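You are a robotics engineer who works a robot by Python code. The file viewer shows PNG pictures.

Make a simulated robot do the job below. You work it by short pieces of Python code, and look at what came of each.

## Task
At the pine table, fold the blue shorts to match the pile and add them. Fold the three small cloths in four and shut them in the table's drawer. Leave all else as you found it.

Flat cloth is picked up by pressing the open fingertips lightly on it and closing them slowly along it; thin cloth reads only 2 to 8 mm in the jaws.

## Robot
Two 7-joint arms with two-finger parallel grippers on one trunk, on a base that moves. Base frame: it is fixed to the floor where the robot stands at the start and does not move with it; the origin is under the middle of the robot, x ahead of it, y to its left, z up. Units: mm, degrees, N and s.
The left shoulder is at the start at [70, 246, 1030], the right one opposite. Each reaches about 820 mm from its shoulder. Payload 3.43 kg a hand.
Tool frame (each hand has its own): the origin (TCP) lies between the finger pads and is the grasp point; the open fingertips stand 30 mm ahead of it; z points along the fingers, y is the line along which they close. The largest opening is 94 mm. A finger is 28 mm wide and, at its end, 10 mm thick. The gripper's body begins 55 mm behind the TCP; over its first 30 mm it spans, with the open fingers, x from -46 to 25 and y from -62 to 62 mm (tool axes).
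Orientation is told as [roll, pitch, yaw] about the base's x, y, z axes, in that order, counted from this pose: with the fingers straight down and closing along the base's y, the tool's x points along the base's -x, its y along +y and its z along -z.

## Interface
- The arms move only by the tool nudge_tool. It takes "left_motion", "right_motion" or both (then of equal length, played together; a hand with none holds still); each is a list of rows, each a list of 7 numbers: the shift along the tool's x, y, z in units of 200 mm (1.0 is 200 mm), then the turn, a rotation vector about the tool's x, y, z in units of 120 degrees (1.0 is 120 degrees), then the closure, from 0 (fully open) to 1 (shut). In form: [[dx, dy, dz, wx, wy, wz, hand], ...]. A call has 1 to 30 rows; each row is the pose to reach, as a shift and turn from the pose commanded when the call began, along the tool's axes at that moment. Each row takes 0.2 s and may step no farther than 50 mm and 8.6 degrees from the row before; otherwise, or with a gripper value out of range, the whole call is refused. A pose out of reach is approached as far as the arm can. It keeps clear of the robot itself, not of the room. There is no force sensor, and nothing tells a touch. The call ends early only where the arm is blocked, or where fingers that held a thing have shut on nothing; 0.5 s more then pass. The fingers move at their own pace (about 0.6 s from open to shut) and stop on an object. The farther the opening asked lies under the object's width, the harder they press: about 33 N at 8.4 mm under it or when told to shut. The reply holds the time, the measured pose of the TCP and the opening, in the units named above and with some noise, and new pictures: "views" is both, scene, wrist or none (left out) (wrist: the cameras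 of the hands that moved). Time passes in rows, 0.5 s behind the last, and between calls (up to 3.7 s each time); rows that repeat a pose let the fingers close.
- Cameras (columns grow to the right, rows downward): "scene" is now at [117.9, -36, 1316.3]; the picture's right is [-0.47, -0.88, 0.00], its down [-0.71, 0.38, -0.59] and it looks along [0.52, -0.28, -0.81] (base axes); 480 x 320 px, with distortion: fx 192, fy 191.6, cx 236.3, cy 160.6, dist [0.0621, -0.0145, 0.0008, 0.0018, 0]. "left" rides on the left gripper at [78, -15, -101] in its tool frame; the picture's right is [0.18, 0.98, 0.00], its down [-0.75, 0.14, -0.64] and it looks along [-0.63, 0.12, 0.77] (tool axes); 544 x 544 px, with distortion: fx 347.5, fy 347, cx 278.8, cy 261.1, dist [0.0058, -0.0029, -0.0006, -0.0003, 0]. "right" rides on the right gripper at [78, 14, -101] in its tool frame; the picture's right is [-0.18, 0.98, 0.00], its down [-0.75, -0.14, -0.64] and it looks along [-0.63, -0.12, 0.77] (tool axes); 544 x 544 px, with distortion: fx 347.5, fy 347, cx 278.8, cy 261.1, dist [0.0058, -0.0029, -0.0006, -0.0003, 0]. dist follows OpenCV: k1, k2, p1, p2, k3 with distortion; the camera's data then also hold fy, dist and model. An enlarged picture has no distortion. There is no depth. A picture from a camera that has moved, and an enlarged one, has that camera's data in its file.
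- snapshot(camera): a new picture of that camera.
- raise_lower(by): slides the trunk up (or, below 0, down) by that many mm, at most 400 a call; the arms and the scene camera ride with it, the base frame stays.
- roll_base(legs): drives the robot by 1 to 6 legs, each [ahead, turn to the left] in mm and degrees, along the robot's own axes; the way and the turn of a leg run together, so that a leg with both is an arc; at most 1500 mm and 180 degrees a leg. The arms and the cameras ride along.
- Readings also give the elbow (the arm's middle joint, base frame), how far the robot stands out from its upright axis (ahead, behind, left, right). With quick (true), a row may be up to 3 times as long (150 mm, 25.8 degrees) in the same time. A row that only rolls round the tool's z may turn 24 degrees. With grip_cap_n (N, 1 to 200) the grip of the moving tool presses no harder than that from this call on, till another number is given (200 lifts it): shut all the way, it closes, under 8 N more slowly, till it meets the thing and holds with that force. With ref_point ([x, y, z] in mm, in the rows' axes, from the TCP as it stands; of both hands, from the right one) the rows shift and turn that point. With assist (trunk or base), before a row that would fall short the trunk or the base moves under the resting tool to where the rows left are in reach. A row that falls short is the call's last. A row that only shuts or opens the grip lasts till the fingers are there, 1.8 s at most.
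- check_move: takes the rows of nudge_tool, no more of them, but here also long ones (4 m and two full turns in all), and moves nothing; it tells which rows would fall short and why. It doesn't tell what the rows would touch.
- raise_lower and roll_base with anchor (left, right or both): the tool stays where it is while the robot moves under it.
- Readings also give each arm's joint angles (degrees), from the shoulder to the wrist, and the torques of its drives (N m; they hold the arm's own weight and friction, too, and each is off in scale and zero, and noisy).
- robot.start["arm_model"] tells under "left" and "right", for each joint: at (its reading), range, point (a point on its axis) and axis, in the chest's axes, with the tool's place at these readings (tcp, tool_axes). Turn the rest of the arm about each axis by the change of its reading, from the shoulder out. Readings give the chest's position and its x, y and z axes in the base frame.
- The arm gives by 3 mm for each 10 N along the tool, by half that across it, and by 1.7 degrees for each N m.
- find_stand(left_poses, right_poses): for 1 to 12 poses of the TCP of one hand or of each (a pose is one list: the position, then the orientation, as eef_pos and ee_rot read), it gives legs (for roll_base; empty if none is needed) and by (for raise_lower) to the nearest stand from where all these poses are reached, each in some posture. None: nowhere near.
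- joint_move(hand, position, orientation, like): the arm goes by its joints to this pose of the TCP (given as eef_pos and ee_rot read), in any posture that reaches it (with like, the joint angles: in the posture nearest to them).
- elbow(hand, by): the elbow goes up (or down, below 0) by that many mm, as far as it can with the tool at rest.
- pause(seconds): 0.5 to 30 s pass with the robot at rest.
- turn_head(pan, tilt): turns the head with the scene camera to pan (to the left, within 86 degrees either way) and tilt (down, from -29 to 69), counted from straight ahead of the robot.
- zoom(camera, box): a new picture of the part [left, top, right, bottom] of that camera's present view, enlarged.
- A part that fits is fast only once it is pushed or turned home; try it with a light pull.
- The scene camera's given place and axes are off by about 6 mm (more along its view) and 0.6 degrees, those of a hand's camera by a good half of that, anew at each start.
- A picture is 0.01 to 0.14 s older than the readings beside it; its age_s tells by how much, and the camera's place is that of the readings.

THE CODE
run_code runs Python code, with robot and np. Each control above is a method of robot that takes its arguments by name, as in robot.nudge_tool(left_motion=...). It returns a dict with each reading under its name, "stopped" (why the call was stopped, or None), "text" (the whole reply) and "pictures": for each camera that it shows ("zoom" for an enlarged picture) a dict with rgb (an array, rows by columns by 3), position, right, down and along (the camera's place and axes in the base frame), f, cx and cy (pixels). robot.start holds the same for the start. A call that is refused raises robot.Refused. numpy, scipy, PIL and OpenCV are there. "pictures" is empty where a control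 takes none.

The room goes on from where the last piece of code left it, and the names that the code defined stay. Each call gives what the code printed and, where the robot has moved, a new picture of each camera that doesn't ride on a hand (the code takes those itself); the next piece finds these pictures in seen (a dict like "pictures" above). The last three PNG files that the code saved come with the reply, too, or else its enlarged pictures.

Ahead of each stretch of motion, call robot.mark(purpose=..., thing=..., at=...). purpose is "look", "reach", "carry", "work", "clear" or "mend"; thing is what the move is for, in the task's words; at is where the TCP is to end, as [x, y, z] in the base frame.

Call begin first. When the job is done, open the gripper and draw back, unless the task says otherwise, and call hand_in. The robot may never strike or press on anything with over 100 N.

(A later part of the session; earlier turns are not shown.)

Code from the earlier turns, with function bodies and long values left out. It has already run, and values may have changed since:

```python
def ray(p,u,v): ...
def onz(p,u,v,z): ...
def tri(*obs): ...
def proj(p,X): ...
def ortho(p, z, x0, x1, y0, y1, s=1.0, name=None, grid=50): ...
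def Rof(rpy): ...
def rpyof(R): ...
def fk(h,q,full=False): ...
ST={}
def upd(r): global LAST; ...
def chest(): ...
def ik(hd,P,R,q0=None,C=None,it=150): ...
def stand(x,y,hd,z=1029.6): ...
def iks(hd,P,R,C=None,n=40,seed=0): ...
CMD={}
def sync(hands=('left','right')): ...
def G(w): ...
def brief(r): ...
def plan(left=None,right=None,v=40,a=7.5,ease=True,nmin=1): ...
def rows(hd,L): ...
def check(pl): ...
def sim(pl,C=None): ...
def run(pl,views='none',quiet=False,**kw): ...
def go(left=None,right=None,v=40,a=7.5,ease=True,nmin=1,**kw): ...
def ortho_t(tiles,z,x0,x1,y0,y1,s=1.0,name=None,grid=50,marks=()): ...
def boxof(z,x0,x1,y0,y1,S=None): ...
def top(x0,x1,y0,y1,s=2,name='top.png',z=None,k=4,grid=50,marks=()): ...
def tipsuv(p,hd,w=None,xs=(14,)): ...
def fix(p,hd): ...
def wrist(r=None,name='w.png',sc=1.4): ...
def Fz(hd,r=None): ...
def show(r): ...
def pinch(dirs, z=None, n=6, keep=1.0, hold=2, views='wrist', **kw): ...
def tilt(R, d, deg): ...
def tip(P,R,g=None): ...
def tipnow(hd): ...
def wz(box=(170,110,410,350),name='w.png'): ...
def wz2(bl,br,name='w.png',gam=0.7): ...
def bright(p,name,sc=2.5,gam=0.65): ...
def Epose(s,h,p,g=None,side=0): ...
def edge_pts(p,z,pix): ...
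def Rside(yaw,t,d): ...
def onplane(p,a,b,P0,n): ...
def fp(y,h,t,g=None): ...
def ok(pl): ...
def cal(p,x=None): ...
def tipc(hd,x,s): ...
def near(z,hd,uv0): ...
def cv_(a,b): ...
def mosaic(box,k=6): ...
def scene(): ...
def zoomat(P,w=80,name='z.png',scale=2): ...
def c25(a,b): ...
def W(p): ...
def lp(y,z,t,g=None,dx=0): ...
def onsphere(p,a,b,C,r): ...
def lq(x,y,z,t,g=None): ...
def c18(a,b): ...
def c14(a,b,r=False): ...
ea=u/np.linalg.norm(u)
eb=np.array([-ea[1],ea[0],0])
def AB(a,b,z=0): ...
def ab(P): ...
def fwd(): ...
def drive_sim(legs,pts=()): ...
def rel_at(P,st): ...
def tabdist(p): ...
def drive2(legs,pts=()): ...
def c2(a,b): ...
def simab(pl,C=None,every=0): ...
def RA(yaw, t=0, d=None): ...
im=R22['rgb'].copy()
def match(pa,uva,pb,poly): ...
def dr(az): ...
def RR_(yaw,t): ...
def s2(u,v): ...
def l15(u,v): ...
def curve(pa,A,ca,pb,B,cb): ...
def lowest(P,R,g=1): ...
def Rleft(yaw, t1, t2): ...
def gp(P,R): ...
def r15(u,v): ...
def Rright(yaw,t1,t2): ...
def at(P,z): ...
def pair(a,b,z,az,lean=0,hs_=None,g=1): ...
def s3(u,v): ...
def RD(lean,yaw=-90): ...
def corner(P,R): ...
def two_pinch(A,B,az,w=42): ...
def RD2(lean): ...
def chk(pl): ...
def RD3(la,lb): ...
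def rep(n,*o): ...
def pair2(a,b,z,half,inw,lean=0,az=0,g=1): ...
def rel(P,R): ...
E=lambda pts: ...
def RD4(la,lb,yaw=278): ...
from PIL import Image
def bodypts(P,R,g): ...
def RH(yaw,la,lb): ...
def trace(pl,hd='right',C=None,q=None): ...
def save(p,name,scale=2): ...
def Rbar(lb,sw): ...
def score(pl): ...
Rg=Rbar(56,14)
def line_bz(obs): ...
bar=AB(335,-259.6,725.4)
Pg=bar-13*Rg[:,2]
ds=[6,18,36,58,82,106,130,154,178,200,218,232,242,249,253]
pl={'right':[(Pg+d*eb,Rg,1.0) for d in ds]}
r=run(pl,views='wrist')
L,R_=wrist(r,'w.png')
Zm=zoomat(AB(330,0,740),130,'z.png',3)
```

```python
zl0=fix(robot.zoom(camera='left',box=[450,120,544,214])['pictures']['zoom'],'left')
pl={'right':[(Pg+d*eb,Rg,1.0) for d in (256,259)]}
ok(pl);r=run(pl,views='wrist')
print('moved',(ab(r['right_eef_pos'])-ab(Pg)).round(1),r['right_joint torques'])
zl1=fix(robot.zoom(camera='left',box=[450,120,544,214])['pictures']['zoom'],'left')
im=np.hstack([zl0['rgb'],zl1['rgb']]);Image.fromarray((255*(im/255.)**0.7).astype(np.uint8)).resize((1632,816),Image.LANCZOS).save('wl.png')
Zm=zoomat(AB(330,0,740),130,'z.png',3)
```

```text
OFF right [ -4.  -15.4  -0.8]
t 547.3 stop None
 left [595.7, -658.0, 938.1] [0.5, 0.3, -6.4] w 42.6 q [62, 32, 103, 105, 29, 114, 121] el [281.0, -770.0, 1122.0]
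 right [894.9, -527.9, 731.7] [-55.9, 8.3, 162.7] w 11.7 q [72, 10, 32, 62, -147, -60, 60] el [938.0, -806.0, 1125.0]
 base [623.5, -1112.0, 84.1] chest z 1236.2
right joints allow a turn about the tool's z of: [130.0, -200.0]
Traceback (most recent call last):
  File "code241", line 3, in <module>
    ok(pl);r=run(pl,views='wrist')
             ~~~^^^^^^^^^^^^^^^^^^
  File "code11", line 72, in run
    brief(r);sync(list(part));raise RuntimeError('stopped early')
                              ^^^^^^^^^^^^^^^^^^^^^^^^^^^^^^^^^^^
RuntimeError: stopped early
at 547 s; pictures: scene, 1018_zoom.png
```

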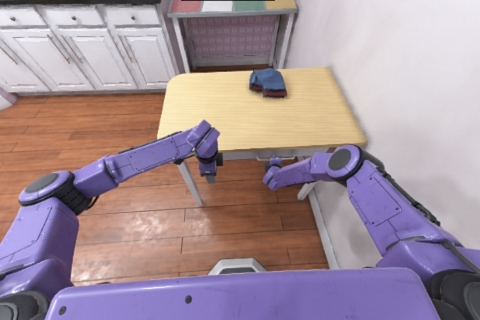

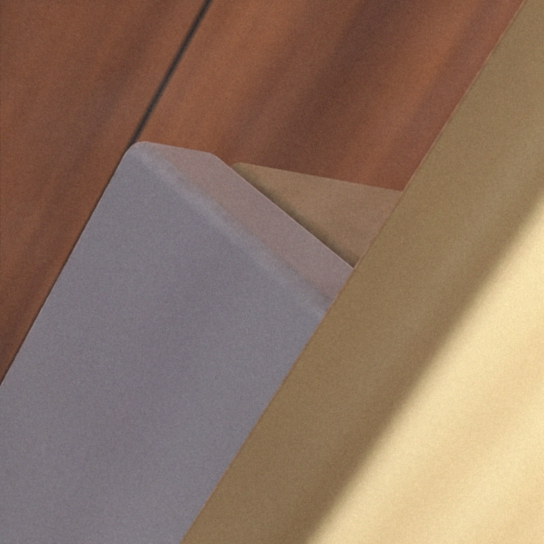

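```python
print(ST['stopped'])
CMD['right']=(Pg+259*eb,Rg.copy(),1.0)     # the robot's own commanded pose
Pe=Pg+244*eb;zt=Rg[:,2]
pl={'right':[(Pe+2*eb,Rg,1.0),(Pe,Rg,G(30)),(Pe,Rg,G(30)),(Pe-12*zt,Rg,G(30)),(Pe-40*zt,Rg,G(32)),(Pe-75*zt-5*eb,Rg,G(50)),(Pe-105*zt-15*eb,Rg,G(70)),(Pe-120*zt-25*eb,Rg,G(80))]}
trace(pl);ok(pl)
robot.mark(purpose='clear',thing="table's drawer",at=[float(x) for x in pl['right'][-1][0]])
r=run(pl,views='wrist')
L,R_=wrist(r,'w.png')
zl1=fix(robot.zoom(camera='left',box=[450,120,544,214])['pictures']['zoom'],'left')
im=np.hstack([zl0['rgb'],zl1['rgb']]);Image.fromarray((255*(im/255.)**0.7).astype(np.uint8)).resize((1632,816),Image.LANCZOS).save('wl.png')
Zm=zoomat(AB(330,130,780),210,'z.png',3)
```

```text
None
[339.   0. 716.] [  74.    6.   25.   62. -145.  -59.   66.] 0.0 el [ 385. -298. 1133.] low {'tip': 705, 'body': 704, 'cam': 757} camb -84
[339.  -2. 716.] [  75.    5.   24.   62. -144.  -59.   67.] 0.0 el [ 382. -297. 1135.] low {'tip': 693, 'body': 704, 'cam': 757} camb -86
[339.  -2. 716.] [  75.    5.   24.   62. -144.  -59.   68.] 0.0 el [ 381. -297. 1135.] low {'tip': 693, 'body': 704, 'cam': 757} camb -86
[336. -12. 723.] [  77.    6.   24.   67. -143.  -62.   69.] 0.0 el [ 384. -294. 1144.] low {'tip': 700, 'body': 711, 'cam': 764} camb -96
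[329. -34. 738.] [  80.    7.   24.   76. -142.  -68.   72.] 0.0 el [ 391. -289. 1163.] low {'tip': 714, 'body': 726, 'cam': 779} camb -119
[321. -67. 757.] [  84.    9.   25.   87. -140.  -77.   76.] 0.2 el [ 400. -285. 1182.] low {'tip': 725, 'body': 745, 'cam': 798} camb -152
[ 314. -101.  773.] [  87.   10.   26.   96. -137.  -85.   79.] 0.0 el [ 407. -284. 1194.] low {'tip': 733, 'body': 761, 'cam': 814} camb -186
[ 310. -123.  781.] [  87.   11.   27.  101. -136.  -90.   82.] 0.0 el [ 411. -284. 1198.] low {'tip': 737, 'body': 769, 'cam': 822} camb -208
t 549.4 stop None
 left [595.9, -654.8, 936.5] [0.3, 0.3, -6.3] w 42.6 q [62, 32, 103, 105, 29, 114, 121] el [281.0, -770.0, 1122.0]
 right [855.7, -646.5, 798.4] [-56.7, 7.5, 162.2] w 79.8 q [81, 22, 37, 102, -142, -94, 74] el [996.0, -810.0, 1170.0]
 base [623.5, -1111.8, 84.2] chest z 1236.2
right joints allow a turn about the tool's z of: [120.0, -270.0]
at 549 s; pictures: scene, w.png, wl.png, z.png
```

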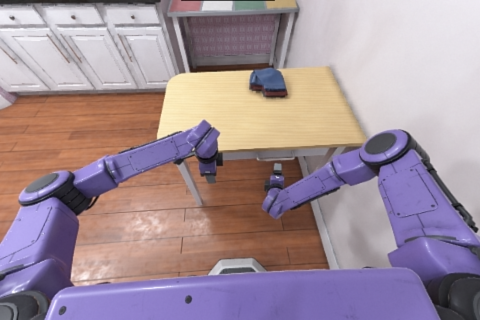

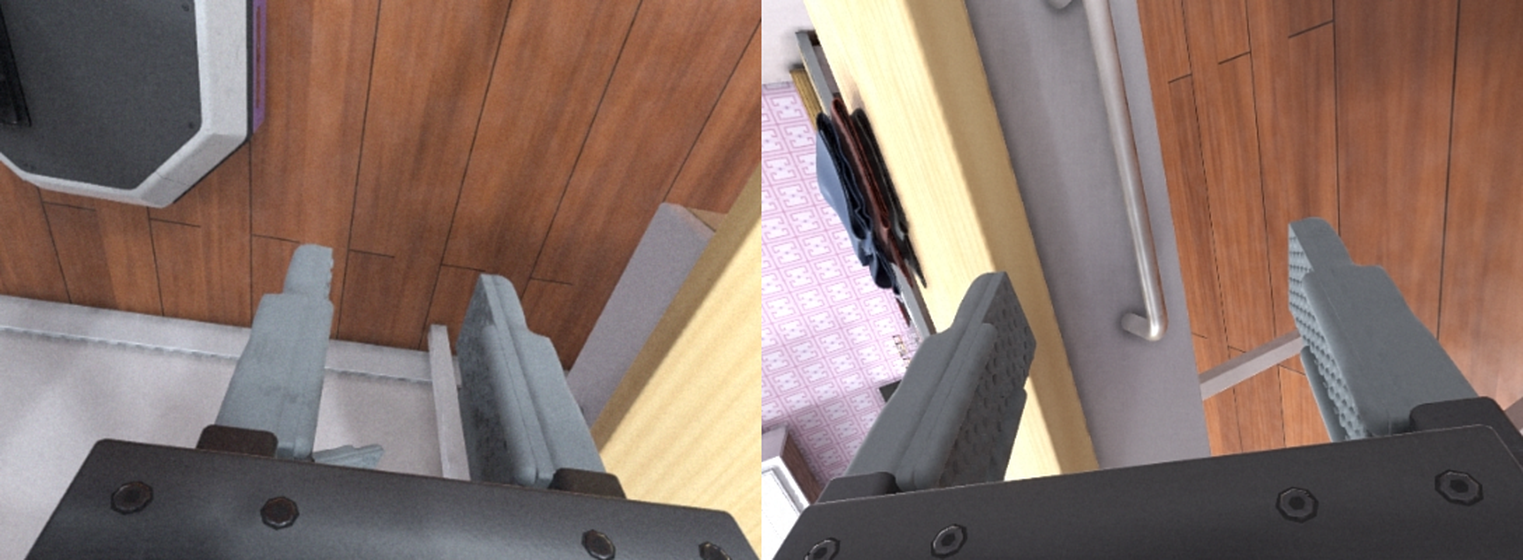

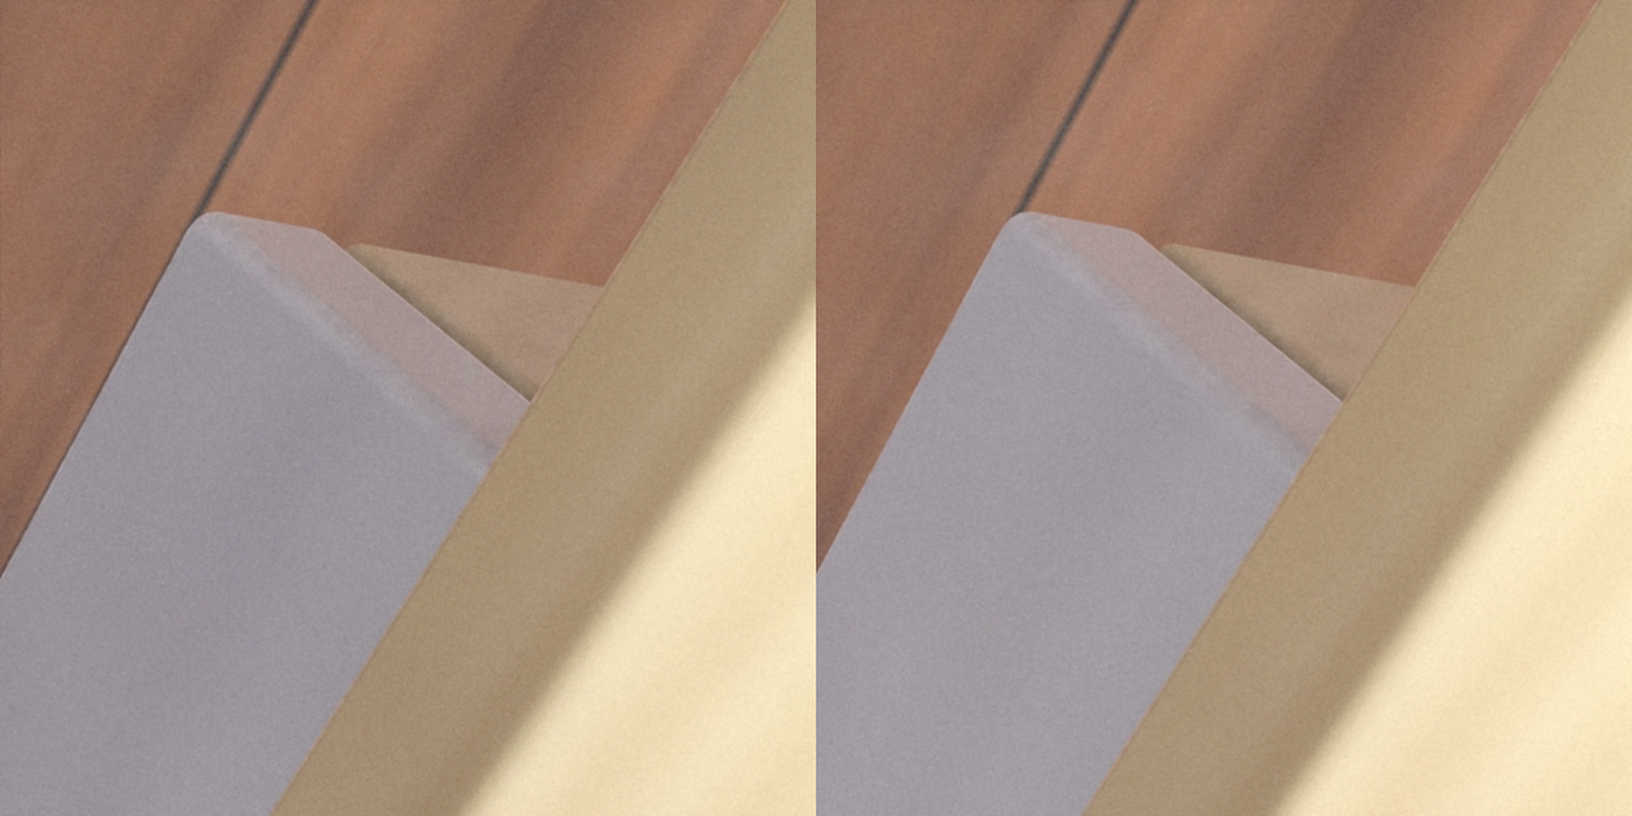

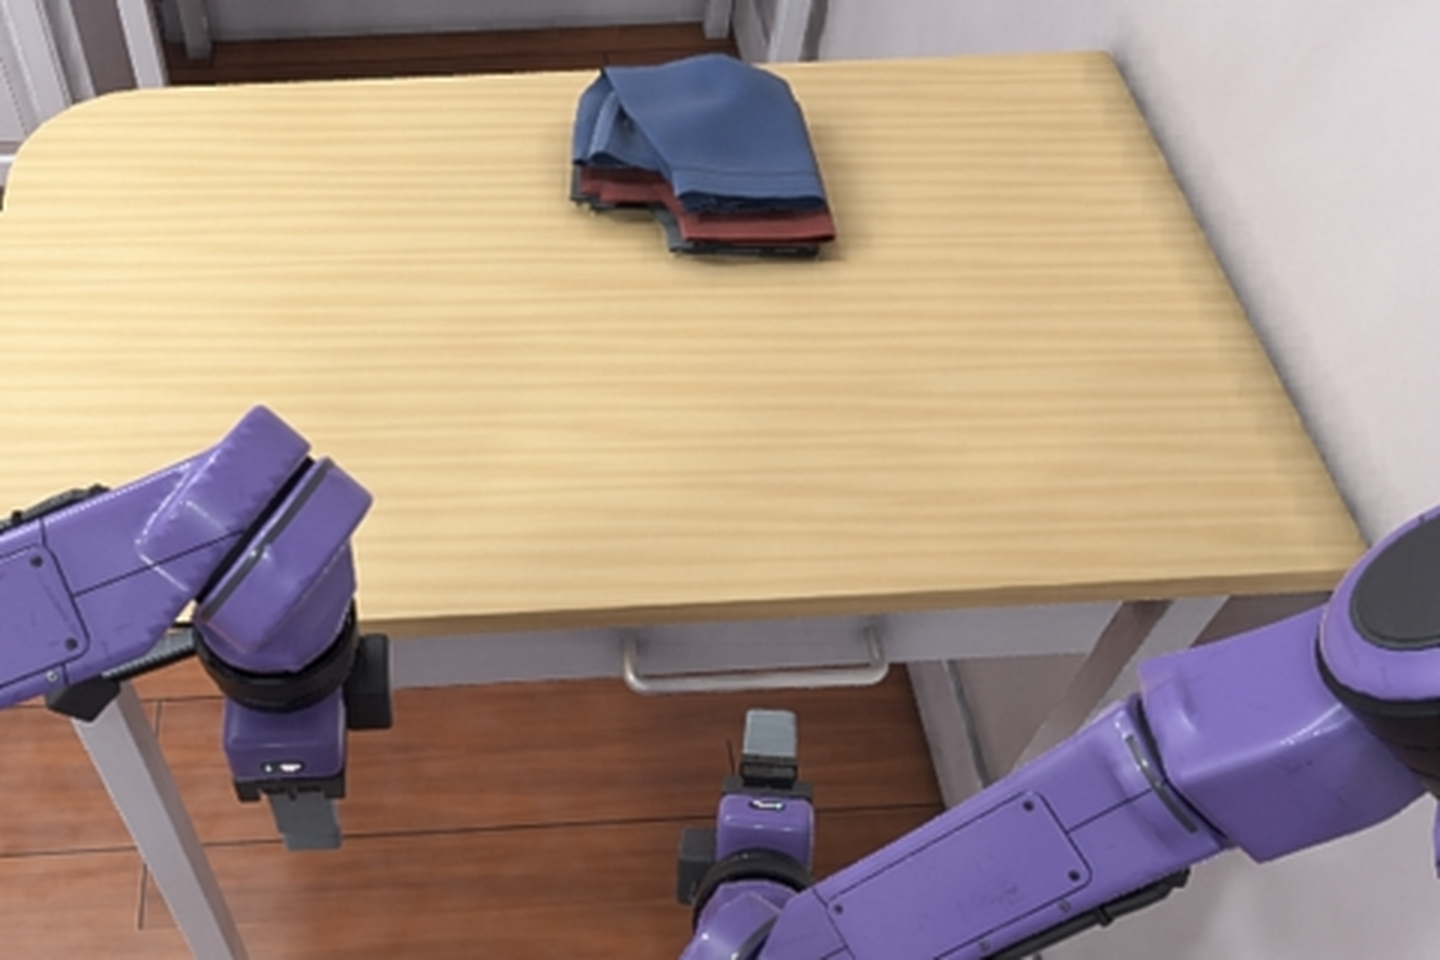

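```python
print(line_bz([(Zm,*s3(680,683)),(Zm,*s3(840,676)),(R_,*c14(1113,100,True)),(R_,*c14(1146,280,True))]))
print('edge',[ab(onz(Zm,*s3(*p),801)).round(1) for p in[(420,616),(1300,572)]])
Zp=zoomat(AB(340,435,830),50,'zp.png',2)
zr=robot.zoom(camera='right',box=[0,55,170,225])['pictures']['zoom']
Image.fromarray(np.array(zr['rgb'],np.uint8)).rotate(-70,Image.BICUBIC,expand=False).resize((1000,1000),Image.LANCZOS).save('side.png')
```

```text
(array([-12. , 723.9]), array([-0.3,  0.3,  0.7, -0.7]))
edge [array([ 97.3,   2.3, 801. ]), array([693.2,   4.3, 801. ])]
at 549 s; pictures: zp.png, side.png
```

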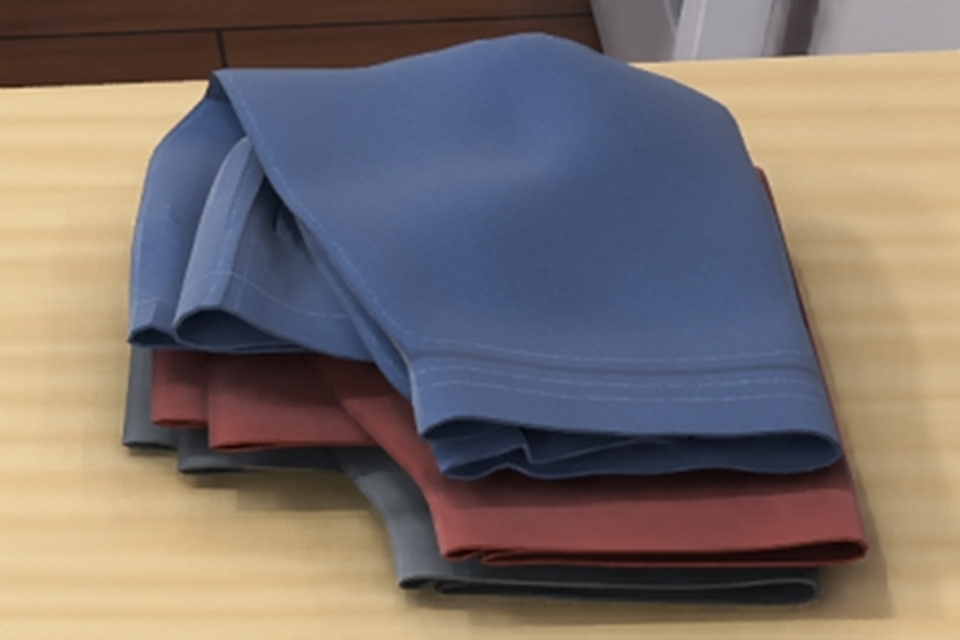

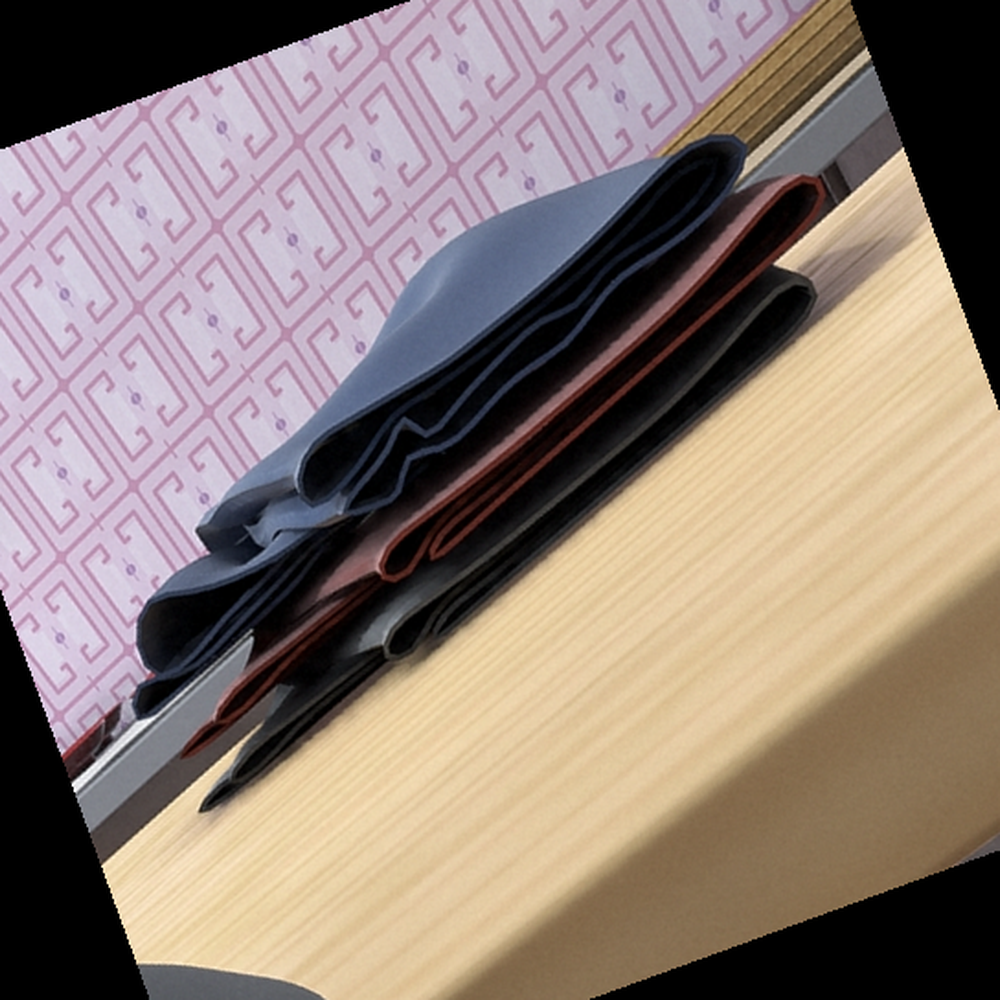

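Request:
hand_in()

```text
Handed in.
```

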